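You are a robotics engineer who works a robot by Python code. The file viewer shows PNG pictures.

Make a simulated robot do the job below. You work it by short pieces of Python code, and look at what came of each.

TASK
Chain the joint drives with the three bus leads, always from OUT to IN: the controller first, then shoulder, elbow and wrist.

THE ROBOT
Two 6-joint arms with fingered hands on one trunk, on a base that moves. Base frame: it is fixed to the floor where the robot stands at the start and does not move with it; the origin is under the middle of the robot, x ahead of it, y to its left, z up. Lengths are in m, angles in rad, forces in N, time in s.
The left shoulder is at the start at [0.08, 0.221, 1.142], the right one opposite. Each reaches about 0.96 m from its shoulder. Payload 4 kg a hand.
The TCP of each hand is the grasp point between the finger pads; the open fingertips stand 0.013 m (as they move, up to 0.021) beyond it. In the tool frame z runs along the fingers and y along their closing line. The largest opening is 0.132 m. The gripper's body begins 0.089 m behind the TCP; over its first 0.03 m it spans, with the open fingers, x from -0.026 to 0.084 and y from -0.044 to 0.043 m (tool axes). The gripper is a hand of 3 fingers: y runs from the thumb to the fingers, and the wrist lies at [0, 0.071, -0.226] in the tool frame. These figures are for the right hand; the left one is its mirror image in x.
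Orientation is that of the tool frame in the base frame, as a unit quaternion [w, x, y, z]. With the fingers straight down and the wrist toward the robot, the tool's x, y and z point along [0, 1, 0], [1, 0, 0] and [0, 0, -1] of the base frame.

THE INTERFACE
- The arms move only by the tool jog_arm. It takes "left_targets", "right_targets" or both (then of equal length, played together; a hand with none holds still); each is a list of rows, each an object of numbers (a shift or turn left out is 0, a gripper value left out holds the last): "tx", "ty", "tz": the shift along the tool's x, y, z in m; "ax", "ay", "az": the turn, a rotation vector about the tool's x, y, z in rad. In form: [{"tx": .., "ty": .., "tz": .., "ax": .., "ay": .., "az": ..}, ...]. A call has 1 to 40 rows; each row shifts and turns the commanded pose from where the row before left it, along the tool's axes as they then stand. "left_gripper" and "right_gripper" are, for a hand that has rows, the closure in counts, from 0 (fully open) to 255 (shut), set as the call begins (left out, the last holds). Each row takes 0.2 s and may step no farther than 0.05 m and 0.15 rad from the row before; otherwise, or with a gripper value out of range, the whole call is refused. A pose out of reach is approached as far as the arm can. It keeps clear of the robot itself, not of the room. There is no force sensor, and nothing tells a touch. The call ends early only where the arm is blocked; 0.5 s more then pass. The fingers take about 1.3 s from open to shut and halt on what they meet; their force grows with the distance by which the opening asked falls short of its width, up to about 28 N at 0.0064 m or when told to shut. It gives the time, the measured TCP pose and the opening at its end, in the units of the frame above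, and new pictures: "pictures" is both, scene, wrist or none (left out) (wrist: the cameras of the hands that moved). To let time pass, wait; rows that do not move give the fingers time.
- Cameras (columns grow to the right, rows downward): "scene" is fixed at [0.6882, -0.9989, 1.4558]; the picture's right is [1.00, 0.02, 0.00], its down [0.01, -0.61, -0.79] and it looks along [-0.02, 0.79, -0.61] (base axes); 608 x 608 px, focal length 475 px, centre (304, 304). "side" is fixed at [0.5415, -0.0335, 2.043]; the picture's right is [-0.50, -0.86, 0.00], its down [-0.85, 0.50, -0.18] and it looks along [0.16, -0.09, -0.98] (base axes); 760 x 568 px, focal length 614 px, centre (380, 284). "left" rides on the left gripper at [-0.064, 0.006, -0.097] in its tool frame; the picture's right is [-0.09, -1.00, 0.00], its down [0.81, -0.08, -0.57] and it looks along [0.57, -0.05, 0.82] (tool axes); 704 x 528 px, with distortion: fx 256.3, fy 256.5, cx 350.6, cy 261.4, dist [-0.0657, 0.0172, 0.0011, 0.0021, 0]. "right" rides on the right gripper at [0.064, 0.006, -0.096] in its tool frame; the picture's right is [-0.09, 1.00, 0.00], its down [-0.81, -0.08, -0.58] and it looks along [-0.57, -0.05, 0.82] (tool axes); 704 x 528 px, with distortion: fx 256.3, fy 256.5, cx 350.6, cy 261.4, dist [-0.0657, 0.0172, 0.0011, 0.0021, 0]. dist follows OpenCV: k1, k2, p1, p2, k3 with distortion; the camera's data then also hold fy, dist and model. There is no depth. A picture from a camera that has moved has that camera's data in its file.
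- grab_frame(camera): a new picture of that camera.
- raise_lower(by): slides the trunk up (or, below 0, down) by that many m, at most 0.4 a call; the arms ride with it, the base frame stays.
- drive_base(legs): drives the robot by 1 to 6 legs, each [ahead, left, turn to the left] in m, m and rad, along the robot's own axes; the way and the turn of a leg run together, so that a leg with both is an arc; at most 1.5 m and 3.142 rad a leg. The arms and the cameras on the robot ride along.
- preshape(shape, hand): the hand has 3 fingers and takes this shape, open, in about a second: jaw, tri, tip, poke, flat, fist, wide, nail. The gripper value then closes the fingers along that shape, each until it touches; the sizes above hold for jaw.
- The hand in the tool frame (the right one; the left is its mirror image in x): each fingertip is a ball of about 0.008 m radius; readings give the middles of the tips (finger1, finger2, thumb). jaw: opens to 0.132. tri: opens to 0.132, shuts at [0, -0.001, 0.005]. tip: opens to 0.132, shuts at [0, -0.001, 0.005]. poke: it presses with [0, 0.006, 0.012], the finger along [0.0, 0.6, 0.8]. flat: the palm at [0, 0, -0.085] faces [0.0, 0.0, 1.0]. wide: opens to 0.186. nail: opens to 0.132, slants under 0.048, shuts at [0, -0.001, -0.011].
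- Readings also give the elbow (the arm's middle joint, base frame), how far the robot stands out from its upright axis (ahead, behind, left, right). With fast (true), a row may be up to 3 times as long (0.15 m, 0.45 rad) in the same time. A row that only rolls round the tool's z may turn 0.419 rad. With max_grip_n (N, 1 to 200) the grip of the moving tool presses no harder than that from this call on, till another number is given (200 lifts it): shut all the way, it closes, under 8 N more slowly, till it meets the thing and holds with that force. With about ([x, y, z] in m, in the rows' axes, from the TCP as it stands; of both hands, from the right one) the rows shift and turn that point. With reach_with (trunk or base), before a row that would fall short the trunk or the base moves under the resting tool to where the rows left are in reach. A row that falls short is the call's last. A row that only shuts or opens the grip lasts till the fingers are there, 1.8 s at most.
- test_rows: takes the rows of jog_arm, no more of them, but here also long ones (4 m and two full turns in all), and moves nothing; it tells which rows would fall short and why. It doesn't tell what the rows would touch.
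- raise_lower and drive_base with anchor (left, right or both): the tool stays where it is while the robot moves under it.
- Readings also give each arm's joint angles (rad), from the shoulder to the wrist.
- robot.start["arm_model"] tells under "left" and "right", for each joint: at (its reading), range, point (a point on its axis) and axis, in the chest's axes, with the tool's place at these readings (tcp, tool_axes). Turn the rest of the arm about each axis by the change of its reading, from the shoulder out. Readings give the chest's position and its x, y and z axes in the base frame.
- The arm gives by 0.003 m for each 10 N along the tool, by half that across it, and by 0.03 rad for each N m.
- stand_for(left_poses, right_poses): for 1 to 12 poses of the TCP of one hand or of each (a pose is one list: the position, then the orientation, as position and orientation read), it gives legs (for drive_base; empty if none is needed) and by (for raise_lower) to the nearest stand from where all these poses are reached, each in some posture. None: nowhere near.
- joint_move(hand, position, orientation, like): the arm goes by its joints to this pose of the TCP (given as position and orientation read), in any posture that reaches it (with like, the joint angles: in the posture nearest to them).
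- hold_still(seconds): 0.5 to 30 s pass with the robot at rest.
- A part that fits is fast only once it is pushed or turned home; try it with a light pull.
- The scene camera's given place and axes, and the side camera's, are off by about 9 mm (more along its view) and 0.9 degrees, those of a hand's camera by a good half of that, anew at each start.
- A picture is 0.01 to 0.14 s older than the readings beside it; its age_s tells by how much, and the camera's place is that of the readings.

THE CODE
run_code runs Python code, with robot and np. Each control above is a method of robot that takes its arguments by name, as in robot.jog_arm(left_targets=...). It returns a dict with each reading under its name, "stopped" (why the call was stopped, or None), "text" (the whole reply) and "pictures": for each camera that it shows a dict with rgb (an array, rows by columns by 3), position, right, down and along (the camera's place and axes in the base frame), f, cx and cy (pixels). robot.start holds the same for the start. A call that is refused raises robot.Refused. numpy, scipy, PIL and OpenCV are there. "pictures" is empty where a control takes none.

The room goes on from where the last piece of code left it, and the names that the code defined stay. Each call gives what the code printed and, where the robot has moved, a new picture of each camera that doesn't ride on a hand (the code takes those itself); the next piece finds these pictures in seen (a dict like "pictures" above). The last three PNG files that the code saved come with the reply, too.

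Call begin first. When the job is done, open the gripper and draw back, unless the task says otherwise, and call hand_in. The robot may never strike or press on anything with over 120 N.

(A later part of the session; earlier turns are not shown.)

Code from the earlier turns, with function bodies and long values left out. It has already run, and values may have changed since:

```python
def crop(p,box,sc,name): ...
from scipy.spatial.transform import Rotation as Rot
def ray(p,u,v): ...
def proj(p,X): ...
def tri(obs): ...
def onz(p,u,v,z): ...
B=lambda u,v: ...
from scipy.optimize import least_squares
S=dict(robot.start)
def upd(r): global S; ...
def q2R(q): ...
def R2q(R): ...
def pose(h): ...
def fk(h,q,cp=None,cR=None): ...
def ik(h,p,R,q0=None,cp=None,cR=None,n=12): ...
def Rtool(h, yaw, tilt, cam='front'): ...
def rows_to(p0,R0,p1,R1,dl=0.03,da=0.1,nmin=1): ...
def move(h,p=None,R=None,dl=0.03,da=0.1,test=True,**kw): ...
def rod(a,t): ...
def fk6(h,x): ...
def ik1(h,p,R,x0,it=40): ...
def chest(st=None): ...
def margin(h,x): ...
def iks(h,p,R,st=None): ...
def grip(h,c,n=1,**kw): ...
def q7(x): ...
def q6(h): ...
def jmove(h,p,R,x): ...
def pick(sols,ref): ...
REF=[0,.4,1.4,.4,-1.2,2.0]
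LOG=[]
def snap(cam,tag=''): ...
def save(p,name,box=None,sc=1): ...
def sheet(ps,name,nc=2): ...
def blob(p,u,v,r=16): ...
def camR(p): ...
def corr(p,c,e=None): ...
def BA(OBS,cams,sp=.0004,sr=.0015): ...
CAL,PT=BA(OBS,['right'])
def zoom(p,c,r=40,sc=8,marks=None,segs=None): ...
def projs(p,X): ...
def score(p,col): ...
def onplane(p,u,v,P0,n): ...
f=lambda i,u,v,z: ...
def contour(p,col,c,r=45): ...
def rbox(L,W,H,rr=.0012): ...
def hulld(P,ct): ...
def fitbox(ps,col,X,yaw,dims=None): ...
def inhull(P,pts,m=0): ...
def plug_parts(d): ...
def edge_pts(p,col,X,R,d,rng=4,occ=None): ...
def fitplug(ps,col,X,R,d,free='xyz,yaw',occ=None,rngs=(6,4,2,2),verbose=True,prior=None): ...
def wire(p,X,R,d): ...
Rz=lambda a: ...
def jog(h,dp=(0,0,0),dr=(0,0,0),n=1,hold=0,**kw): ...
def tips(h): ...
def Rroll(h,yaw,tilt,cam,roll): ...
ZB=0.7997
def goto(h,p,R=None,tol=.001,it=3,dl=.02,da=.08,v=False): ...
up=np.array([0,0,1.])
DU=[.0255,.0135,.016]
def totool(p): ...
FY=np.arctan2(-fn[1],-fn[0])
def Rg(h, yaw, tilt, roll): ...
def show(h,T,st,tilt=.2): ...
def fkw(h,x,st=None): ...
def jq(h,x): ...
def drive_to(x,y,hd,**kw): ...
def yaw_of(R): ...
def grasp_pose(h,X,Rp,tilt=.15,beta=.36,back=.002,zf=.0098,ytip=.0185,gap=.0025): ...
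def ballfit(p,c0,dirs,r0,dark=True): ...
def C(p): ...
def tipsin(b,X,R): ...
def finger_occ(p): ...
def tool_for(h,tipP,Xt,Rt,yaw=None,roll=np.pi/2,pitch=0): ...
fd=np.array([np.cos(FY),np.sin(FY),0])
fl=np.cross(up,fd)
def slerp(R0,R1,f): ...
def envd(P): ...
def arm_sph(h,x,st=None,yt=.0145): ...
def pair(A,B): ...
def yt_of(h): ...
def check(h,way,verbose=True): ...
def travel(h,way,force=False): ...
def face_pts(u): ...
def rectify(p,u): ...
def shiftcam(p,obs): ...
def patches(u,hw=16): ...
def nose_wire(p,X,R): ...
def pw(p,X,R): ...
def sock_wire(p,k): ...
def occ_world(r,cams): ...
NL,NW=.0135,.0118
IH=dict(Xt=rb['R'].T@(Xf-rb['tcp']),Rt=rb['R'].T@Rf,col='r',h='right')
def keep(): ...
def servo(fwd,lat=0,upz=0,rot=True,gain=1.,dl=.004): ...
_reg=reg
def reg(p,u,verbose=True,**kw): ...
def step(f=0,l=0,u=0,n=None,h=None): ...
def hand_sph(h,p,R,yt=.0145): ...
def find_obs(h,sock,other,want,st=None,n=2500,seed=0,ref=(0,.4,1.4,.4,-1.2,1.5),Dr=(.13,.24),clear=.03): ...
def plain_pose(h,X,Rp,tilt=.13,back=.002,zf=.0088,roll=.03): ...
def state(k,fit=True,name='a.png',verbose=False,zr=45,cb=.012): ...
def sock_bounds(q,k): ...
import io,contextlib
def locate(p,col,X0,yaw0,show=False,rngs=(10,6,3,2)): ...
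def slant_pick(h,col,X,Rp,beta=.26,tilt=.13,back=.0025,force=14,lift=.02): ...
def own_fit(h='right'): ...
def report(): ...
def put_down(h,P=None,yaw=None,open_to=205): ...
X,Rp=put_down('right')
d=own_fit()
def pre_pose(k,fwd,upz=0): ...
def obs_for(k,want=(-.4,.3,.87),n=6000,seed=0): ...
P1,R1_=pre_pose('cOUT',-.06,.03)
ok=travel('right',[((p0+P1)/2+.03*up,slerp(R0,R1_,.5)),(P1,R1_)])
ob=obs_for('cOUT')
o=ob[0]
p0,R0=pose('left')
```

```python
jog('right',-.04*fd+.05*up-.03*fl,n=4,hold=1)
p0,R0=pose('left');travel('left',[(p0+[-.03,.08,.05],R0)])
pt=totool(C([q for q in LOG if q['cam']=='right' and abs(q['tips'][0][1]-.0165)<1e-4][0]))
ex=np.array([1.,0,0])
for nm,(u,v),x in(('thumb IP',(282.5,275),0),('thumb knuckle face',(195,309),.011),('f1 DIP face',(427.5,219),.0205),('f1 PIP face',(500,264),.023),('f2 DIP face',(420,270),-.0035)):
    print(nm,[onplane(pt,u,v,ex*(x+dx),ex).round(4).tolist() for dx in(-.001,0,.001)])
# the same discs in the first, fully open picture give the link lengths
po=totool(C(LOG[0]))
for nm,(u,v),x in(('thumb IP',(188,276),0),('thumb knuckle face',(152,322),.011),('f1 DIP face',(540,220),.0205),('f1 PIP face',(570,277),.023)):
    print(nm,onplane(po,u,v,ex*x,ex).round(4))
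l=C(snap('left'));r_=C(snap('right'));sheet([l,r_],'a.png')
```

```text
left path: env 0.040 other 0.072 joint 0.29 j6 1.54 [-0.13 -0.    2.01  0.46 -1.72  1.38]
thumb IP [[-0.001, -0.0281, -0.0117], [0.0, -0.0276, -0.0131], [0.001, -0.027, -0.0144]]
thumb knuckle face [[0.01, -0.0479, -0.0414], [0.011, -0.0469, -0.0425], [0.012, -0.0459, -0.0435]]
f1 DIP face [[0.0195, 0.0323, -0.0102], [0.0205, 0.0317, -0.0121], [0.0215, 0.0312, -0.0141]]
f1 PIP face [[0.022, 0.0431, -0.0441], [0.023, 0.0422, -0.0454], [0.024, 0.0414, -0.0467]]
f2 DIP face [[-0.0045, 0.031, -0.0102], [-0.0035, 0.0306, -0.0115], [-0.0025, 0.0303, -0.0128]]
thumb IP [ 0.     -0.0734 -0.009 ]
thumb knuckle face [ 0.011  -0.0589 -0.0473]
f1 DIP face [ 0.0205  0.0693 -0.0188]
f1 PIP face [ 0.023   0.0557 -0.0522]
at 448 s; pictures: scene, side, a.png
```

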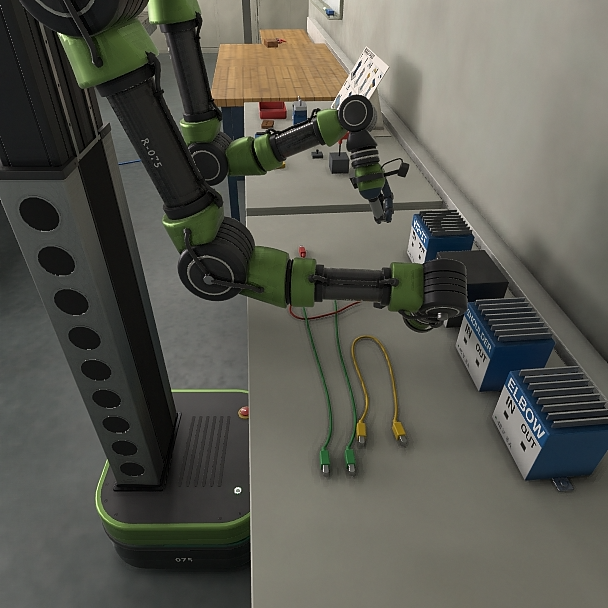

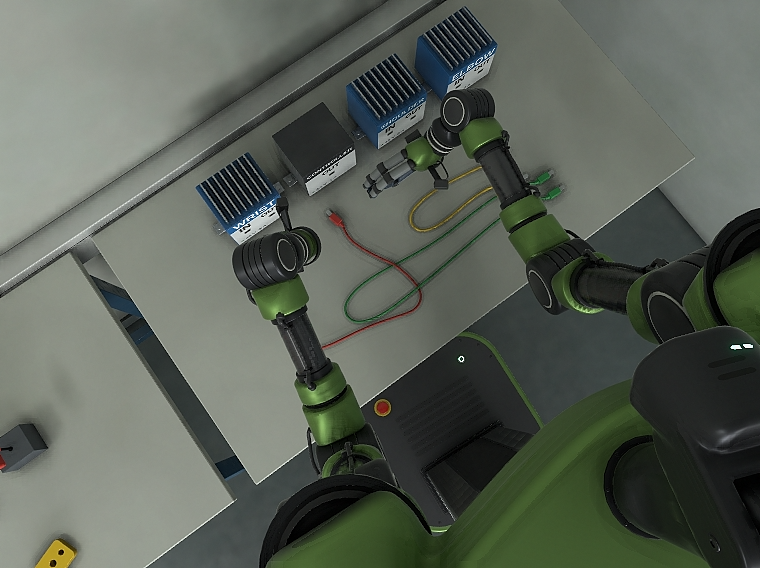

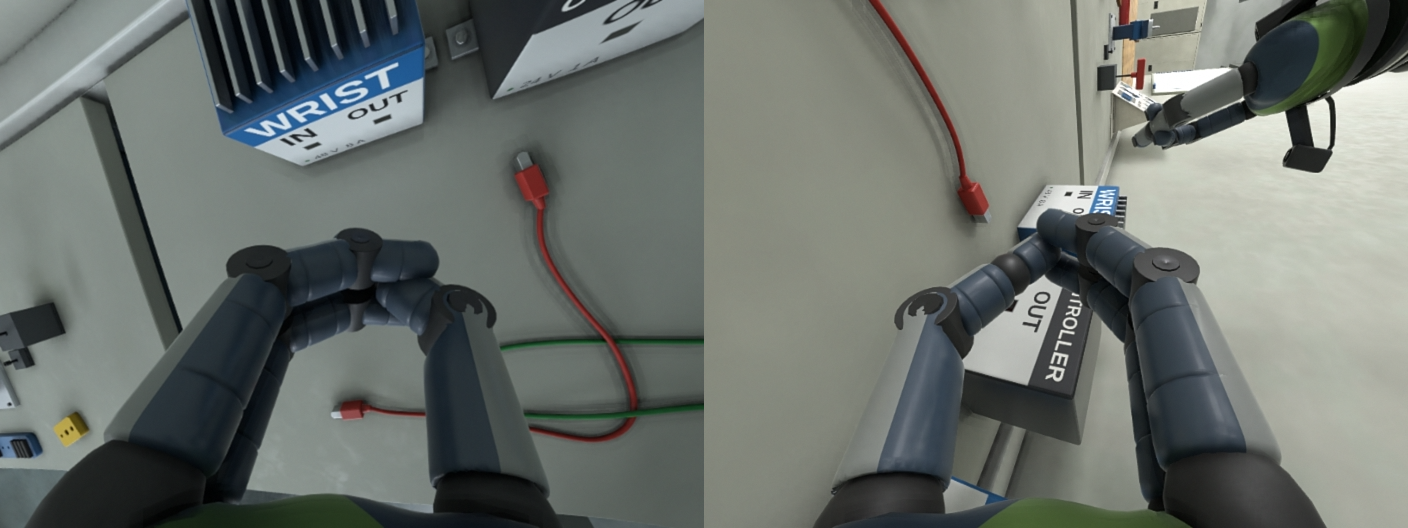

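```python
print(S['left_fingertips'],S['left_shape'])
p0,R0=pose('left');travel('left',[(p0+[-.06,.02,.0],R0)])
upd(robot.preshape(shape='jaw',hand='left'));grip('left',0);print(S['left_fingertips']);grip('left',205);print(S['left_fingertips'])
def fing(h,yt,yth=None):
    yth=yt if yth is None else yth;out=[]
    def chain(x,pts,rs):
        for (a_,b_),(ra,rb) in zip(zip(pts[:-1],pts[1:]),rs):
            for f in np.linspace(0,1,7): out.append([x,*(np.array(a_)*(1-f)+np.array(b_)*f),ra+(rb-ra)*f])
    d=yth-.018;chain(0,[(-yth,.004),(-.029-.75*d,-.014),(-.047-.3*d,-.0425),(-.035,-.093)],[(.008,.0085),(.009,.0095),(.011,.011)]);out.append([0,-.047-.3*d,-.0425,.0125])
    d=yt-.0168
    for x in(-.012,.012):
        chain(x,[(yt,.005),(.0315+.75*d,-.012),(.0425+.3*d,-.045),(.035,-.1)],[(.008,.0085),(.009,.0095),(.011,.011)]);out.append([x,.0425+.3*d,-.045,.0125]);out.append([x,.0315+.75*d,-.012,.0098])
    s_=1 if h=='right' else -1
    out+=[[0,.018,-.112,.029],[0,-.018,-.112,.029],[.069*s_,.006,-.104,.02],[.08*s_,.006,-.12,.024],[0,.02,-.16,.036],[0,.071,-.226,.055]]
    return np.array(out)
def placed(h,p,R,yt): F=fing(h,yt);return F[:,:3]@R.T+p,F[:,3]
def H_in_plug(h,ax=.010,tilt=.2,zc=.004):
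    R=Rtool(h,0,-tilt,'front');return np.array([ax,0,zc])-R@[0,0,.0045],R
def M_in_plug(h,ax=-.005,tilt=.27,dep=0.):
    s_=1 if h=='right' else -1;R=Rg(h,0,tilt,np.pi/2);return np.array([ax,s_*dep,0])-R@[0,0,.0045],R
for hax,ht,zc in((.009,.2,.004),(.0105,.2,.004),(.0105,.15,.003)):
  for m,mt,dep in((-.005,.27,0),(-.005,.27,.002),(-.007,.27,.001),(-.005,.2,.001),(-.005,.33,.001)):
    Hh=placed('left',*H_in_plug('left',hax,ht,zc),.0138);Ho=placed('left',*H_in_plug('left',hax,ht,zc),.018)
    print(hax,ht,m,mt,dep,[round(pair(A_,placed('right',*M_in_plug('right',m,mt,dep),y))*1000,1) for A_,y in((Hh,.020),(Hh,.015),(Ho,.015))])
```

```text
[[-0.0118, -0.0268, -0.021], [0.0118, -0.0267, -0.0209], [-0.0002, -0.0029, 0.0022]] jaw
left path: env 0.071 other 0.154 joint 0.28 j6 1.72 [-0.09 -0.17  2.17  0.47 -1.73  1.33]
[[-0.0118, 0.074, 0.0049], [0.0122, 0.0734, 0.0051], [0.0008, -0.0747, 0.0039]]
[[-0.012, 0.0198, 0.0051], [0.0122, 0.0204, 0.0048], [-0.0004, -0.0207, 0.0046]]
0.009 0.2 -0.005 0.27 0 [np.float64(-2.1), np.float64(-4.0), np.float64(-2.3)]
0.009 0.2 -0.005 0.27 0.002 [np.float64(-1.3), np.float64(-2.9), np.float64(-1.6)]
0.009 0.2 -0.007 0.27 0.001 [np.float64(-0.1), np.float64(-2.0), np.float64(-0.4)]
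0.009 0.2 -0.005 0.2 0.001 [np.float64(-3.3), np.float64(-4.3), np.float64(-3.5)]
0.009 0.2 -0.005 0.33 0.001 [np.float64(-0.9), np.float64(-2.8), np.float64(-1.2)]
0.0105 0.2 -0.005 0.27 0 [np.float64(-1.0), np.float64(-2.9), np.float64(-1.3)]
0.0105 0.2 -0.005 0.27 0.002 [np.float64(-0.0), np.float64(-1.9), np.float64(-0.2)]
0.0105 0.2 -0.007 0.27 0.001 [np.float64(1.0), np.float64(-0.9), np.float64(0.7)]
0.0105 0.2 -0.005 0.2 0.001 [np.float64(-2.0), np.float64(-3.1), np.float64(-2.2)]
0.0105 0.2 -0.005 0.33 0.001 [np.float64(0.2), np.float64(-1.7), np.float64(-0.1)]
0.0105 0.15 -0.005 0.27 0 [np.float64(-1.5), np.float64(-3.1), np.float64(-1.7)]
0.0105 0.15 -0.005 0.27 0.002 [np.float64(-0.9), np.float64(-2.1), np.float64(-0.9)]
0.0105 0.15 -0.007 0.27 0.001 [np.float64(0.5), np.float64(-1.2), np.float64(0.4)]
0.0105 0.15 -0.005 0.2 0.001 [np.float64(-3.1), np.float64(-3.9), np.float64(-3.0)]
0.0105 0.15 -0.005 0.33 0.001 [np.float64(-0.3), np.float64(-2.0), np.float64(-0.4)]
at 455 s; pictures: scene, side
```

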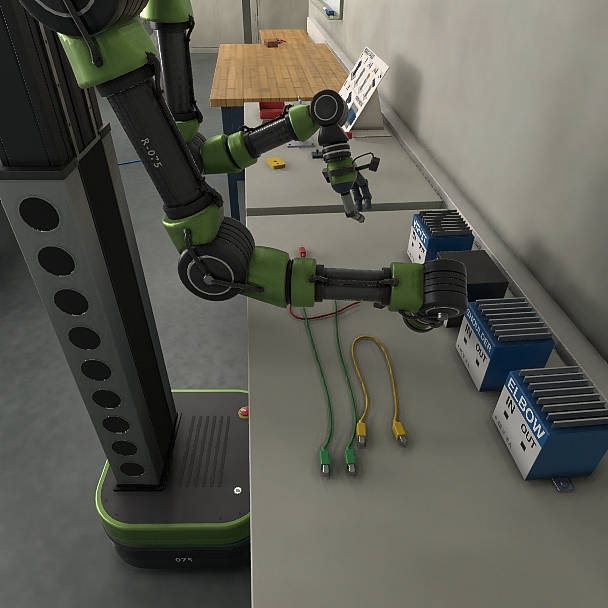

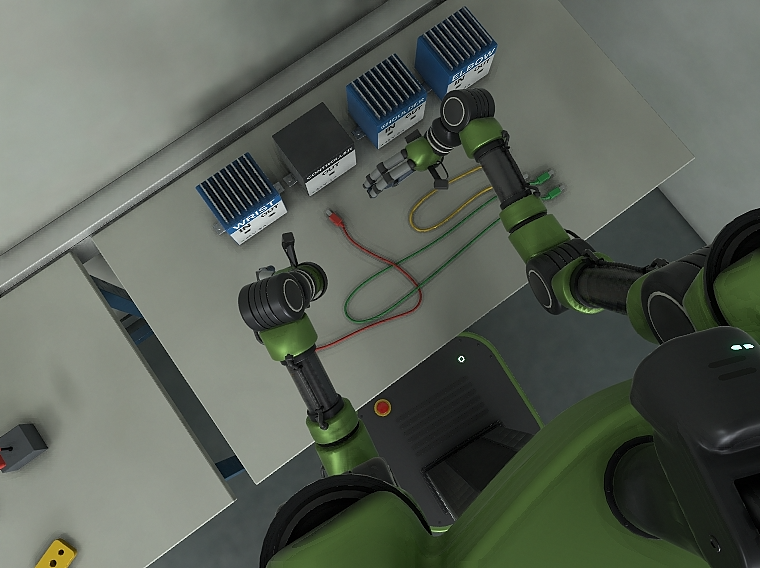

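```python
def M_in_plug(h,ax=-.005,tilt=.25,dep=0.):
    s_=1 if h=='right' else -1;R=Rroll(h,0,tilt,'front',s_*np.pi/2);return np.array([ax,s_*dep,0])-R@[0,0,.0045],R
print(M_in_plug('right')[1],H_in_plug('left')[1])
for hax,ht in((.007,.1),(.008,.12),(.009,.12)):
  for m,mt in((-.005,.25),(-.006,.25),(-.005,.18)):
    Hh=placed('left',*H_in_plug('left',hax,ht,.003),.0138);Ho=placed('left',*H_in_plug('left',hax,ht,.003),.020);Pm,Rm=M_in_plug('right',m,mt)
    print(hax,ht,m,mt,[float(round(pair(A_,placed('right',Pm,Rm,y))*1000,1)) for A_,y in((Hh,.021),(Hh,.015),(Ho,.015))],
      'radial',round(min(pair(Hh,placed('right',Pm-t*Rm[:,2],Rm,.021)) for t in np.arange(0,.06,.005))*1000,1),
      'diag',round(min(pair(Hh,placed('right',Pm-t*Rm[:,2]-[t*.6,0,0],Rm,.021)) for t in np.arange(0,.06,.005))*1000,1))
# left camera calibration
LP=[q for q in LOG if q['cam']=='left'];sel=[];
for q in LP:
    if all(np.linalg.norm(q['tcp']-s_['tcp'])>.015 for s_ in sel): sel.append(q)
CAL['left']=np.zeros(6);RG=[]
for q in sel:
    for u in 'cw':
        with contextlib.redirect_stdout(io.StringIO()) as bf: g=_reg(C(q),u)
        t=bf.getvalue().split()
        if t[1]!='failed' and int(t[2])>30: RG.append((q,u,g));print(q['id'],u,bf.getvalue().strip())
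TIPL=[]
for c in(0,120,190):
    grip('left',c);q=snap('left');TIPL.append(q)
sheet([zoom(q,(350,250),190,2,marks=[proj(totool(C(q)),t) for t in q['tips']])[230:530] for q in TIPL],'a.png',1)
```

```text
[[ 0.9689  0.      0.2474]
 [-0.2474 -0.      0.9689]
 [ 0.     -1.     -0.    ]] [[-0.9801 -0.     -0.1987]
 [-0.      1.     -0.    ]
 [ 0.1987  0.     -0.9801]]
0.007 0.1 -0.005 0.25 [3.4, 2.2, 3.6] radial 2.8 diag 3.4
0.007 0.1 -0.006 0.25 [4.4, 2.2, 4.6] radial 3.8 diag 4.4
0.007 0.1 -0.005 0.18 [0.2, 0.4, 0.4] radial 0.2 diag 0.2
0.008 0.12 -0.005 0.25 [5.3, 2.1, 5.5] radial 4.0 diag 5.3
0.008 0.12 -0.006 0.25 [6.1, 2.2, 6.5] radial 4.9 diag 6.1
0.008 0.12 -0.005 0.18 [2.1, 2.1, 2.3] radial 2.1 diag 2.1
0.009 0.12 -0.005 0.25 [6.1, 2.2, 6.5] radial 4.9 diag 6.1
0.009 0.12 -0.006 0.25 [6.3, 2.3, 7.5] radial 5.8 diag 6.3
0.009 0.12 -0.005 0.18 [3.1, 2.2, 3.3] radial 3.1 diag 3.1
83 c reg left 72 med px 0.08 [-1.9 -0.9 -2.  -2.8  2.2  4.9]
102 c reg left 73 med px 0.05 [  1.4   1.1  -0.5 -10.4   3.2  -5.3]
141 w reg left 163 med px 0.07 [  1.1   6.    0.5 -14.8   1.5  -7.5]
174 c reg left 78 med px 0.07 [-1.2 -0.7 -0.7 -5.1  1.4  2.5]
174 w reg left 148 med px 0.05 [-0.9 -0.8 -1.1 -3.5  3.3  4.2]
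177 w reg left 161 med px 0.05 [-1.7  0.8  0.6 -4.1  1.4  3.2]
at 462 s; pictures: scene, side, a.png
```

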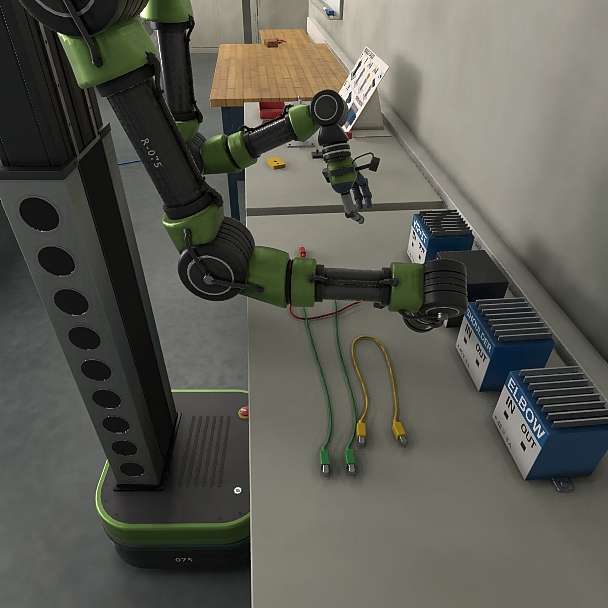

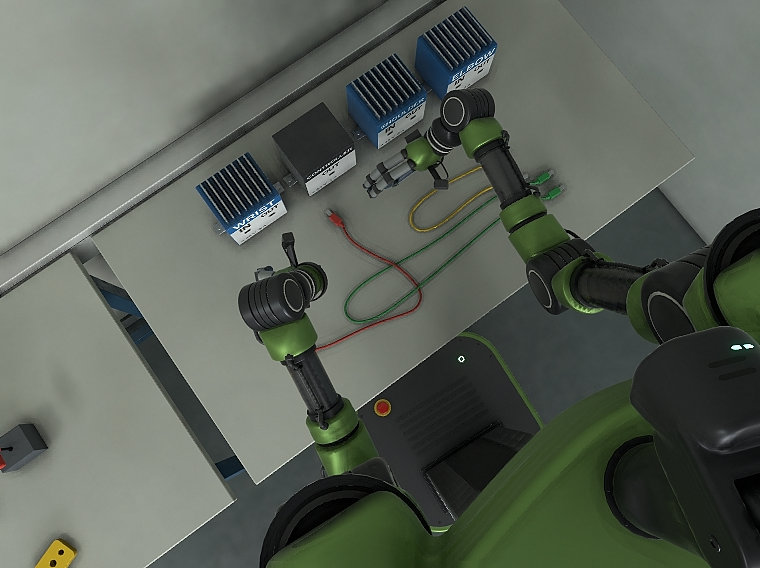

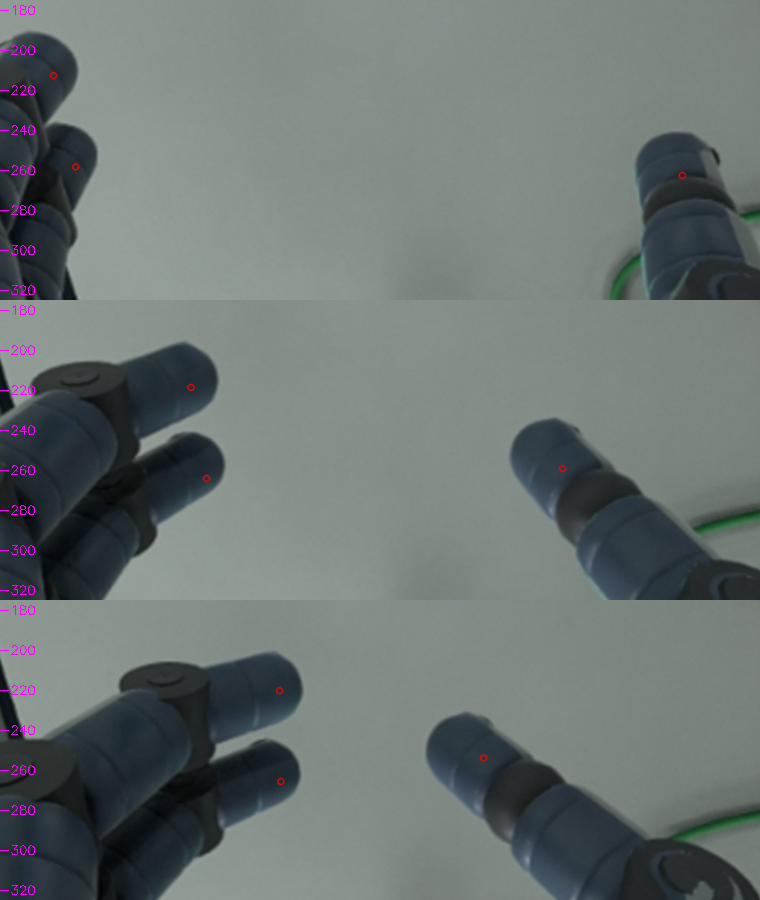

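```python
TO=[]
for q,angs in zip(TIPL,((-.7,-.5,-2.0),(-.4,-.5,-2.3),(-.2,-.3,-2.3))):
    g=totool(C(q))
    for t,ang in zip(q['tips'],angs):
        c0=proj(g,t);r0=.008*256.3/((t-g['position'])@g['along'])*(1.06 if abs(t[1])>.06 else 1)
        c,r=ballfit(g,c0-[4,3.5],ang+np.linspace(-1.0,1.0,25),r0);TO.append((q,t,c));print((c-c0).round(1),round(r-r0,1),end=' | ')
def fcal(x):
    CAL['left']=x[:6];r=[]
    for q,t,c in TO: r+=list((proj(totool(C(q)),t)-c)/1.2)
    for q,u,g in RG:
        c=C(q);r+=list((c['position']+x[6:9]-g['position'])/.0015)+list((Rot.from_matrix(camR(g)@camR(c).T).as_rotvec()-x[9:12])/.003)
    return np.r_[r,x[:3]/.005,x[3:6]/.009,x[6:9]/.002,x[9:]/.004]
r=least_squares(fcal,np.zeros(12),x_scale=.001,loss='soft_l1');CAL['left']=r.x[:6].copy();print('\n',r.x*1000,r.fun[:18].round(1))
grip('left',205)
# left out of the way, right up
xl=np.array([.75,.25,1.85,.3,-1.5,2.0]);pl,Rl,_=fkw('left',xl);print(pl)
travel('left',[(pl,Rl)])
upd(robot.raise_lower(by=0.12))
p0,R0=pose('right');travel('right',[([.76,-.36,1.03],R0)])
pr=np.array([.76,-.42,1.04]);Rr=Rtool('right',-.3,.5);sr=iks('right',pr,Rr);print(sr)
```

```text
[-8.  -1.2] 0.0 | [-4.9 -5.1] -2.0 | [-3.1 -0.8] 3.4 | [-5.4 -3.2] -0.0 | [-7.6 -6.2] -0.0 | [-6.6 -5.3] 2.8 | [-7.  -0.9] -0.0 | [-6.7 -4. ] -0.0 | [-9.1 -2.5] 2.6 | 
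 [  2.7234   0.2194  -0.5685 -10.075    3.79    -2.9626  -0.4066   2.3874  -0.9658  -2.7825  -6.0413  -2.7891] [ 1.3 -1.8 -0.8  1.4 -3.5 -1.5 -1.1  0.   1.3  2.4 -0.4  2.1  0.2 -1.8  0.4  0.7  1.8 -0.3]
[0.8122 0.4387 1.003 ]
left path: env 0.116 other 0.202 joint 0.28 j6 1.50 [ 0.75  0.25  1.85  0.3  -1.5   2.  ]
right path: env 0.117 other 0.381 joint 0.11 j6 1.65 [ 0.5  -0.06  1.7   0.54 -1.89 -1.96]
[array([ 0.3462, -0.4825,  2.2674,  0.7265, -1.3684,  1.3673]), array([ 0.3458, -0.4826,  2.2675, -2.4153,  1.3682, -1.7741])]
at 474 s; pictures: scene, side
```

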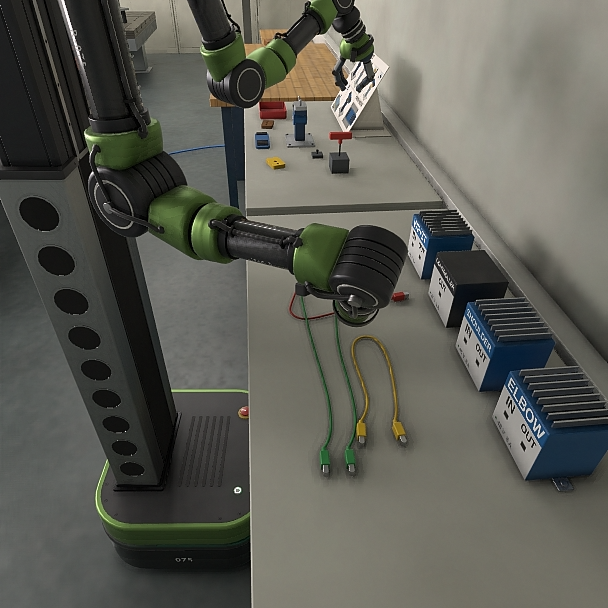

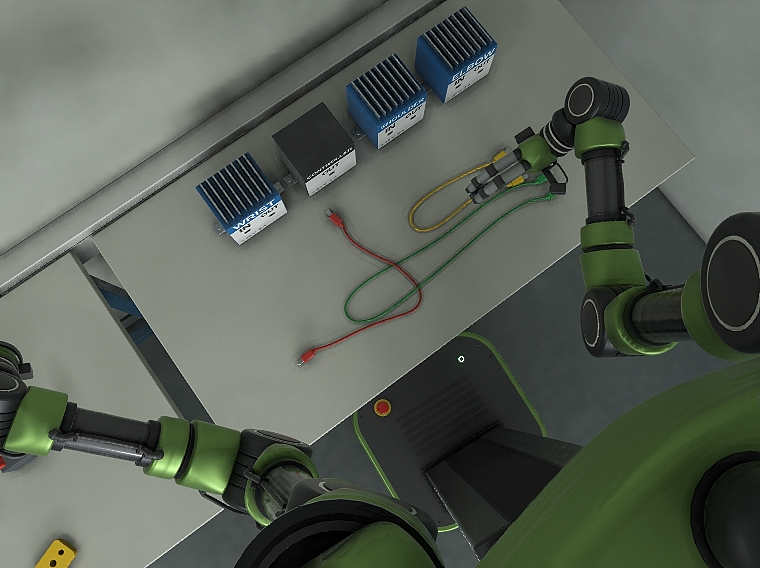

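```python
pr=np.array([.82,-.45,1.04]);jmove('right',pr,Rr,pick(iks('right',pr,Rr),REF))
upd(robot.raise_lower(by=-0.09));print(S['chest position'],S['left_position'],S['right_position'])
def hp(h,X,Rp,T): return X+Rp@T[0],Rp@T[1]
def sol(h,p,R,st=None):
    s_=[x for x in iks(h,p,R,st) if x[4]<0]
    return pick(s_,REF) if s_ else None
TH_L=H_in_plug('left',.008,.12,.003);TM_R=M_in_plug('right',-.0055,.25)
print('pick R2',sol('left',*hp('left',np.array([.678,.048,.808]),Rz(1.64),TH_L)))
for X in([.80,-.17,.90],[.84,-.17,.92],[.80,-.10,.90]):
  for yaw in(0,.4):
    for ro in(-.5,-.8):
        Rp=Rz(yaw)@rod([1,0,0],ro);a_=sol('left',*hp('left',np.array(X),Rp,TH_L));b_=sol('right',*hp('right',np.array(X),Rp,TM_R))
        print(X,yaw,ro,None if a_ is None else a_.round(2),None if b_ is None else b_.round(2))
for k in('cOUT','sIN'):
    Rp=Rz(FY)@rod([1,0,0],-np.pi/2);x=sol('right',*hp('right',PT[k]-.014*fd,Rp,TM_R));A=arm_sph('right',x);print(k,x,(envd(A[0])-A[1]).round(3))
```

```text
right [0.82, -0.4502, 1.0403] [0.386, -0.29, 0.0, 2.14, 0.733, -1.443, 1.386] [0.3782, -0.3671, 1.1814]
[0.3606, -0.1716, 1.4616] [0.8135, 0.4407, 1.0303] [0.8205, -0.4504, 0.951]
pick R2 [ 0.1404 -0.5391  1.9827  0.2214 -0.7637  2.9846]
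[0.8, -0.17, 0.9] 0 -0.5 [-0.14  0.06  1.56  1.2  -1.57  1.74] [ 0.05 -0.15  1.41  1.82 -1.48  1.11]
[0.8, -0.17, 0.9] 0 -0.8 [-0.04  0.08  1.36  1.49 -1.64  1.52] [-0.03 -0.21  1.67  1.51 -1.32  1.3 ]
[0.8, -0.17, 0.9] 0.4 -0.5 [-0.16 -0.12  1.76  1.14 -1.19  1.92] [ 0.06  0.11  1.13  1.7  -1.86  1.16]
[0.8, -0.17, 0.9] 0.4 -0.8 [-0.05 -0.15  1.62  1.54 -1.23  1.56] [ 0.    0.02  1.44  1.46 -1.75  1.26]
[0.84, -0.17, 0.92] 0 -0.5 [-0.13  0.17  1.48  1.2  -1.59  1.76] [ 0.05 -0.07  1.39  1.82 -1.46  1.17]
[0.84, -0.17, 0.92] 0 -0.8 [-0.03  0.18  1.29  1.49 -1.64  1.56] [-0.02 -0.11  1.64  1.5  -1.33  1.36]
[0.84, -0.17, 0.92] 0.4 -0.5 [-0.15 -0.02  1.71  1.13 -1.22  1.96] [ 0.06  0.21  1.06  1.71 -1.86  1.19]
[0.84, -0.17, 0.92] 0.4 -0.8 [-0.05 -0.06  1.58  1.51 -1.24  1.63] [ 0.01  0.12  1.38  1.47 -1.75  1.3 ]
[0.8, -0.1, 0.9] 0 -0.5 [ 0.03  0.06  1.56  1.21 -1.73  1.68] [-0.18 -0.14  1.4   1.91 -1.27  1.04]
[0.8, -0.1, 0.9] 0 -0.8 [ 0.14  0.1   1.35  1.47 -1.81  1.5 ] [-0.26 -0.18  1.64  1.53 -1.09  1.31]
[0.8, -0.1, 0.9] 0.4 -0.5 [ 0.05 -0.13  1.76  1.18 -1.38  1.83] [-0.12  0.12  1.11  1.75 -1.7   1.13]
[0.8, -0.1, 0.9] 0.4 -0.8 [ 0.17 -0.14  1.6   1.51 -1.45  1.55] [-0.18  0.04  1.41  1.49 -1.57  1.27]
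cOUT [-0.2522  0.3082  1.2287  0.6884 -1.2461  1.519 ] [ 0.011 -0.001  0.022  0.014  0.001  0.024  0.019  0.007  0.03   0.025  0.014  0.037  0.032  0.032  0.028  0.069  0.103  0.043  0.236  0.247  0.209
  0.093  0.395]
sIN [ 0.0577  0.3015  1.2418  0.7311 -1.4536  1.2827] [ 0.011 -0.001  0.022  0.014  0.001  0.024  0.022  0.007  0.03   0.027  0.014  0.037  0.022  0.022  0.01   0.054  0.096  0.024  0.235  0.246  0.209
  0.086  0.394]
at 482 s; pictures: scene, side
```

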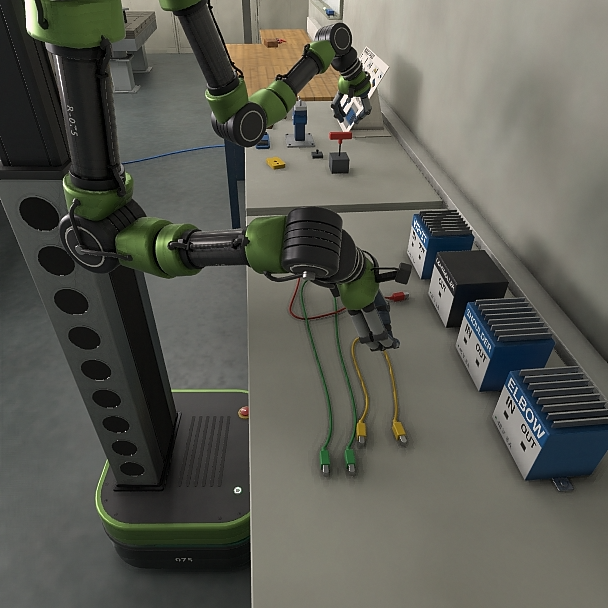

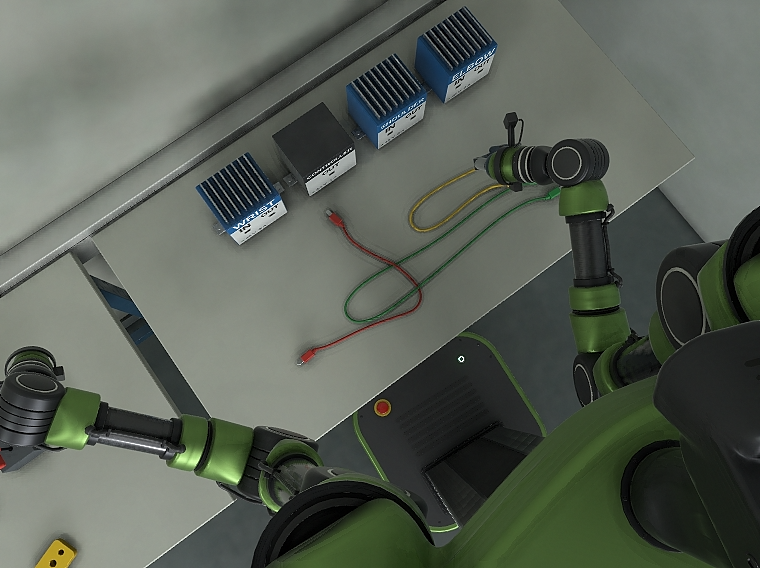

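```python
drive_to(.36,-.265,S['robot x, y, heading'][2])
HOLD={}
def hpick(h,col,X,Rp,ax=.008,tilt=.12,zc=.0028,force=15,lift=.02,opening=205,via=None):
    grip(h,opening,max_grip_n=200);T=H_in_plug(h,ax,tilt,zc)
    G,R=hp(h,X,Rp,T)
    if not travel(h,(via or [])+[(G+.045*up,R)]): return None
    goto(h,G+.045*up,R,it=1);a=C(snap(h));X,Rp=locate(a,col,X,yaw_of(Rp))
    G,R=hp(h,X,Rp,T);goto(h,G+.02*up,R,dl=.008,it=1)
    for it in range(2):
        a=C(snap(h));X,Rp,_=fitplug([a],col,X,Rp,DU,'xy,yaw',occ=[finger_occ(a)],verbose=False)
        G,_R=hp(h,X,Rp,T);d=G-a['tcp']
        if it==0: d[2]+=.004
        jog(h,d,n=4 if it==0 else 2,hold=2)
    b=C(snap(h));X,Rp,_=fitplug([b],col,X,Rp,DU,'xy,yaw',occ=[finger_occ(b)],verbose=False);print('before',tipsin(b,X,Rp).round(1).tolist())
    grip(h,255,max_grip_n=force)
    c=C(snap(h));X,Rp,_=fitplug([c],col,X,Rp,DU,'xy,yaw',occ=[finger_occ(c)]);print('closed',tipsin(c,X,Rp).round(1).tolist(),S[h+'_grip_width'])
    IH.update(Xt=c['R'].T@(X-c['tcp']),Rt=c['R'].T@Rp,col=col,h=h)
    jog(h,lift*up,n=4,hold=3);d=C(snap(h));print('lifted',S[h+'_grip_width'])
    sheet([zoom(q,(350,240),60,4) for q in(b,c)]+[zoom(d,(350,240),60,4,segs=pw(totool(d),IH['Xt'],IH['Rt']))],'a.png',3)
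    return True
X=np.array([.678,.048,ZB+.008]);Rp=Rz(1.64);G,R=hp('left',X,Rp,TH_L);print(sol('left',G,R))
p0,R0=pose('left')
hpick('left','r',X,Rp,via=[([.73,.15,.95],slerp(R0,R,.7))])
```

```text
base [0.358, -0.263, 0.022] [0.3618, -0.2621, 1.462]
[ 0.5837 -0.4489  1.9302  0.5192 -0.9638  2.4585]
left path: env 0.045 other 0.184 joint 0.42 j6 1.08 [ 0.59 -0.46  2.07  0.49 -1.08  2.52]
SHORT t: 490.9
left_position: [0.6869, 0.0795, 0.8802]
left_orientation: [0.029, 0.723, -0.69, 0.026]
left_grip_width: 0.0264
left_shape: jaw
left_fingertips: [[-0.0123, 0.0217, 0.0063], [0.0124, 0.0209, 0.0054], [-0.0006, -0.0228, 0.0037]]
left_joint angles: [0.618, -0.419, 0.0, 2.107, 0.463, -1.154, 2.499]
left_elbow: [0.3408, -0.1097, 1.1035]
left hand out of reach, approached as far as the arm can: row 4 (row 4: the arm would meet the robot's body; short by 0.005 m and 0.0 rad)
right_position: [0.8212, -0.5409, 0.9497]
right_orientation: [0.037, 0.959, -0.144, 0.243]
right_grip_width: 0.0
right_shape: jaw
right_fingertips: [[0.0116, 0.0029, 0.0045], [-0.0124, 0.0028, 0.0053], [0.0007, -0.004, 0.0029]]
right_joint angles: [0.384, -0.29, 0.0, 2.136, 0.733, -1.442, 1.382]
right_elbow: [0.3779, -0.46, 1.0922]
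left joints allow a turn about the tool's z of: [1.222, 0.0]
trunk travel left (down, up): [-0.715, 0.125]
robot x, y, heading: [0.358, -0.2631, 0.022]
stands out: [0.477, 0.29, 0.434, 0.387]
chest position: [0.3611, -0.2641, 1.4622]
chest axes: [[0.9997, 0.0249, -0.0008], [-0.0249, 0.9997, 0.0], [0.0008, 0.0, 1.0]]
at 491 s; pictures: scene, side
```

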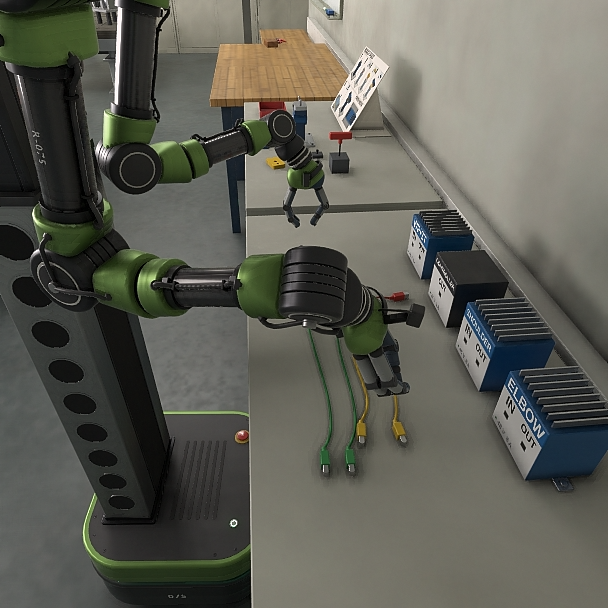

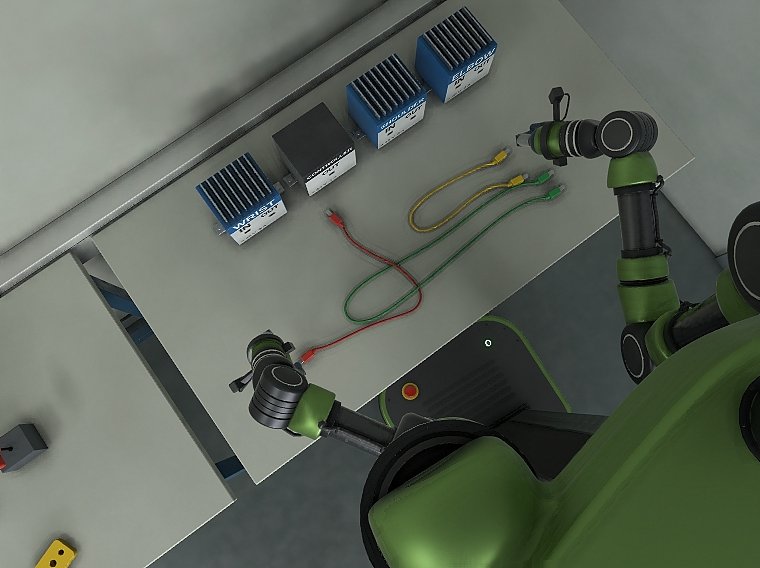

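```python
p0,R0=pose('left');travel('left',[(p0+[.06,0,.05],R0)])
drive_to(.29,-.25,S['robot x, y, heading'][2]);upd(robot.raise_lower(by=-0.04))
print(sol('left',G,R))
hpick('left','r',X,Rp)
```

```text
left path: env 0.078 other 0.200 joint 0.29 j6 1.18 [ 0.48 -0.26  2.13  0.36 -1.27  2.71]
base [0.294, -0.2538, 0.024] [0.2972, -0.2515, 1.461]
[ 0.3969 -0.32    1.9517  0.3709 -1.0211  2.7361]
left path: env 0.045 other 0.224 joint 0.21 j6 1.14 [ 0.4  -0.32  2.08  0.35 -1.14  2.79]
X [0.6814 0.0456 0.8077] ypr [1.7464 0.     0.    ] d [0.0255 0.0135 0.016 ] n 99 med 0.21
before [[21.0, 20.1, 1.2], [-3.8, 20.5, 4.2], [8.5, -23.4, 4.1]]
X [0.6791 0.0455 0.8077] ypr [1.8002 0.     0.    ] d [0.0255 0.0135 0.016 ] n 55 med 0.26
closed [[20.2, 8.9, 0.6], [-3.0, 12.3, 3.5], [7.1, -12.9, 4.0]] 0.0101
lifted 0.0095
at 508 s; pictures: scene, side, a.png
```

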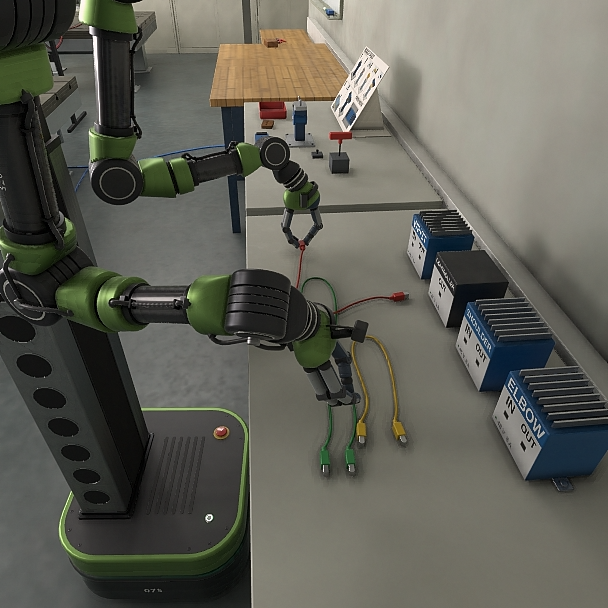

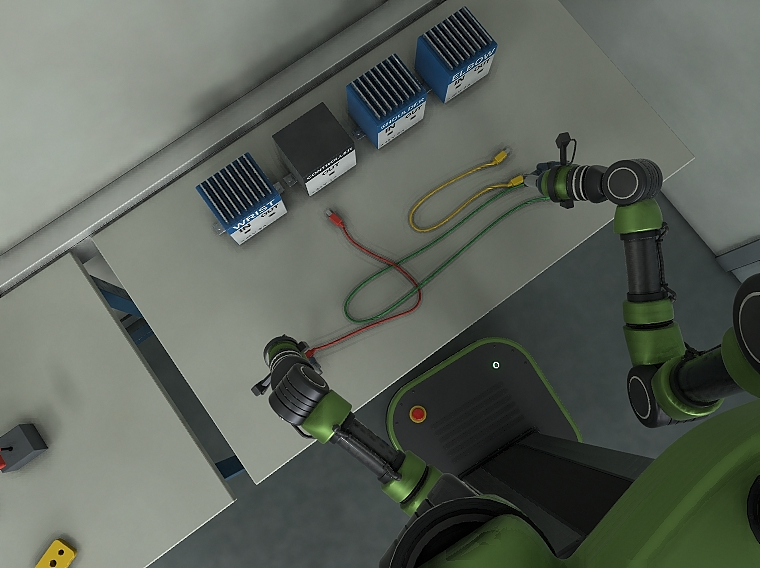

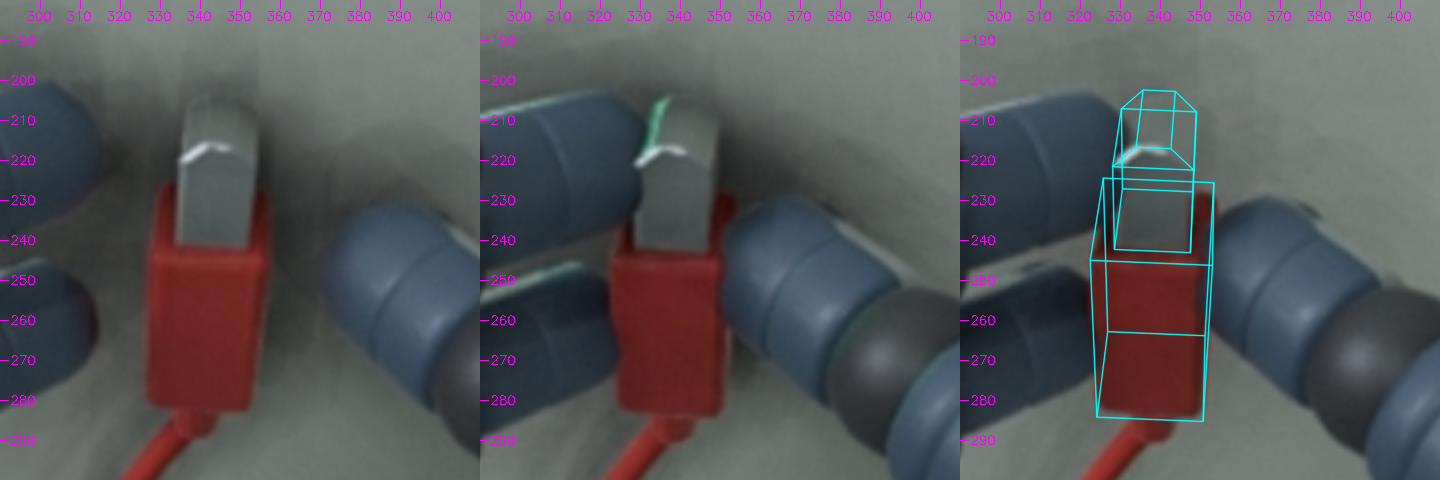

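```python
p0,R0=pose('left');Rl=Rtool('left',1.4,.2);fr=[]
for P,R in(([.71,.10,.90],slerp(R0,Rl,.5)),([.73,.16,.97],Rl),([.74,.22,1.03],Rl)):
    if not travel('left',[(P,R)]): break
    fr.append(snap('side'));print(S['left_grip_width'])
sheet([zoom(q,(350,290),130,2) for q in fr],'a.png',3)
```

```text
left path: env 0.033 other 0.227 joint 0.14 j6 1.08 [ 0.39 -0.21  2.11  0.25 -1.24  2.71]
0.0103
left path: env 0.101 other 0.245 joint 0.34 j6 1.28 [ 0.48 -0.07  2.18  0.29 -1.44  2.46]
0.0102
left path: env 0.163 other 0.277 joint 0.37 j6 1.48 [ 0.61  0.12  2.16  0.37 -1.64  2.41]
0.0102
at 515 s; pictures: scene, side, a.png
```

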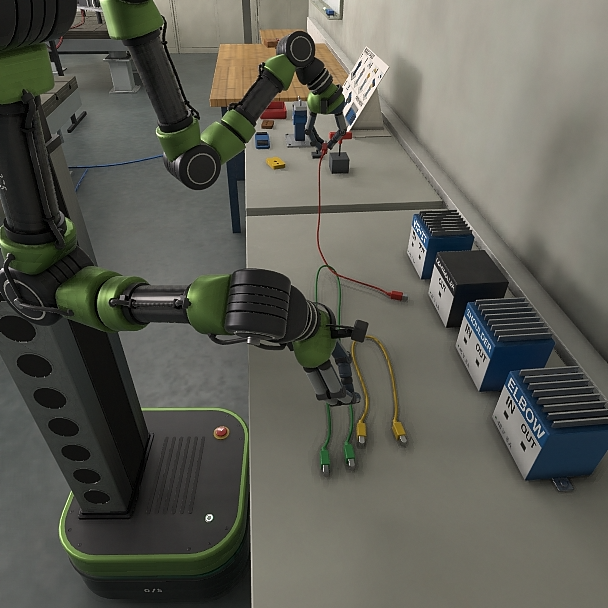

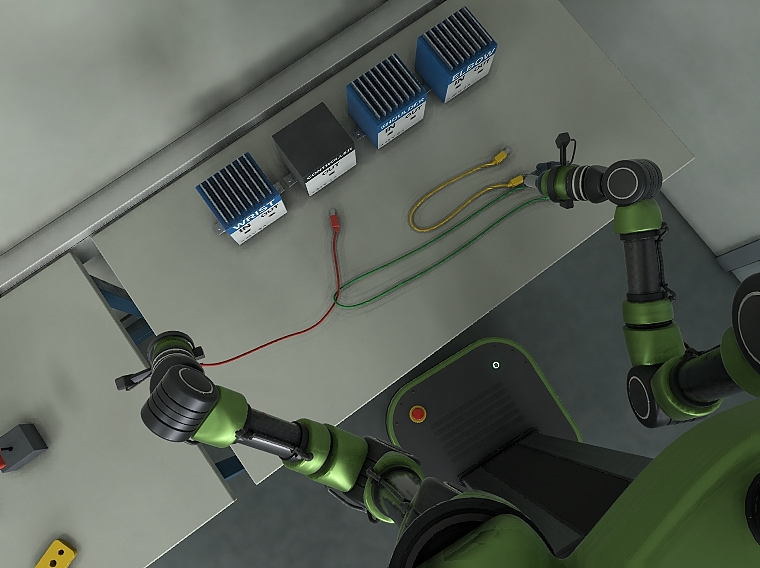

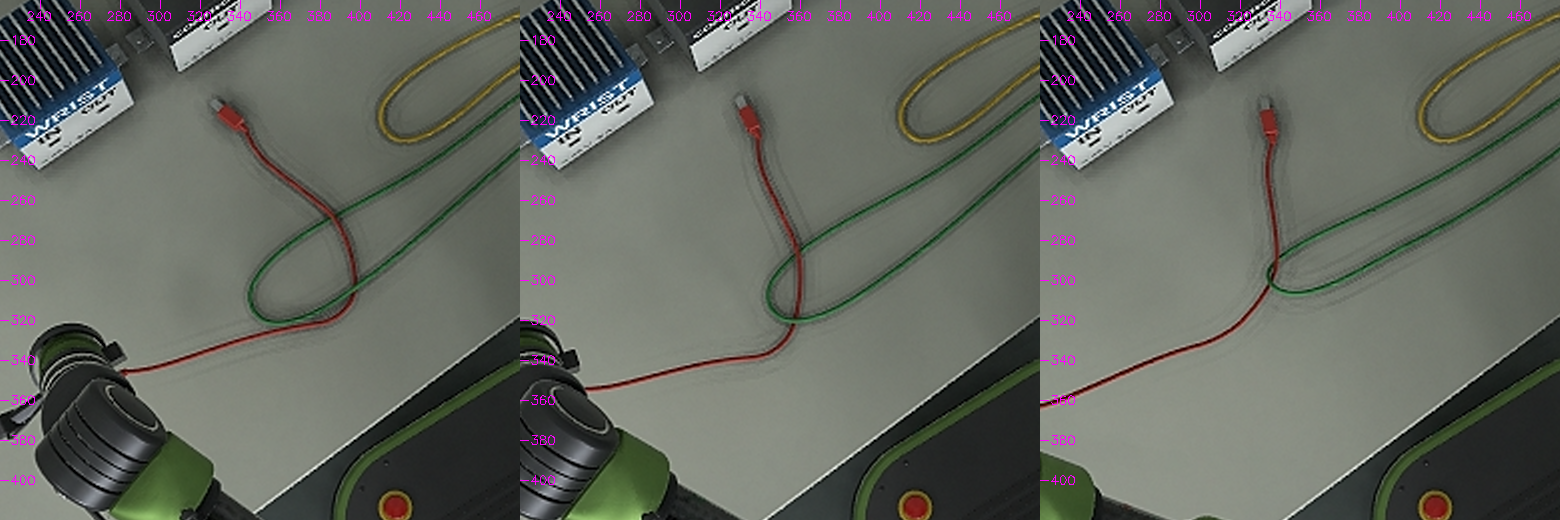

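```python
Rl=Rtool('left',1.4,.45);fr=[]
for P in([.73,.27,1.08],[.72,.32,1.13],[.72,.37,1.18]):
    if not travel('left',[(P,Rl)]): break
    fr.append(snap('scene'));print(S['left_grip_width'])
sheet([zoom(q,(350,260),90,3) for q in fr],'a.png',3)
```

```text
left path: env 0.175 other 0.322 joint 0.31 j6 1.62 [ 0.63  0.14  2.26  0.25 -1.62  2.26]
0.0104
left path: env 0.181 other 0.342 joint 0.24 j6 1.66 [ 0.75  0.3   2.23  0.34 -1.76  2.23]
0.0104
left path: env 0.203 other 0.384 joint 0.15 j6 1.78 [ 0.84  0.48  2.13  0.41 -1.86  2.21]
0.0104
at 521 s; pictures: scene, side, a.png
```

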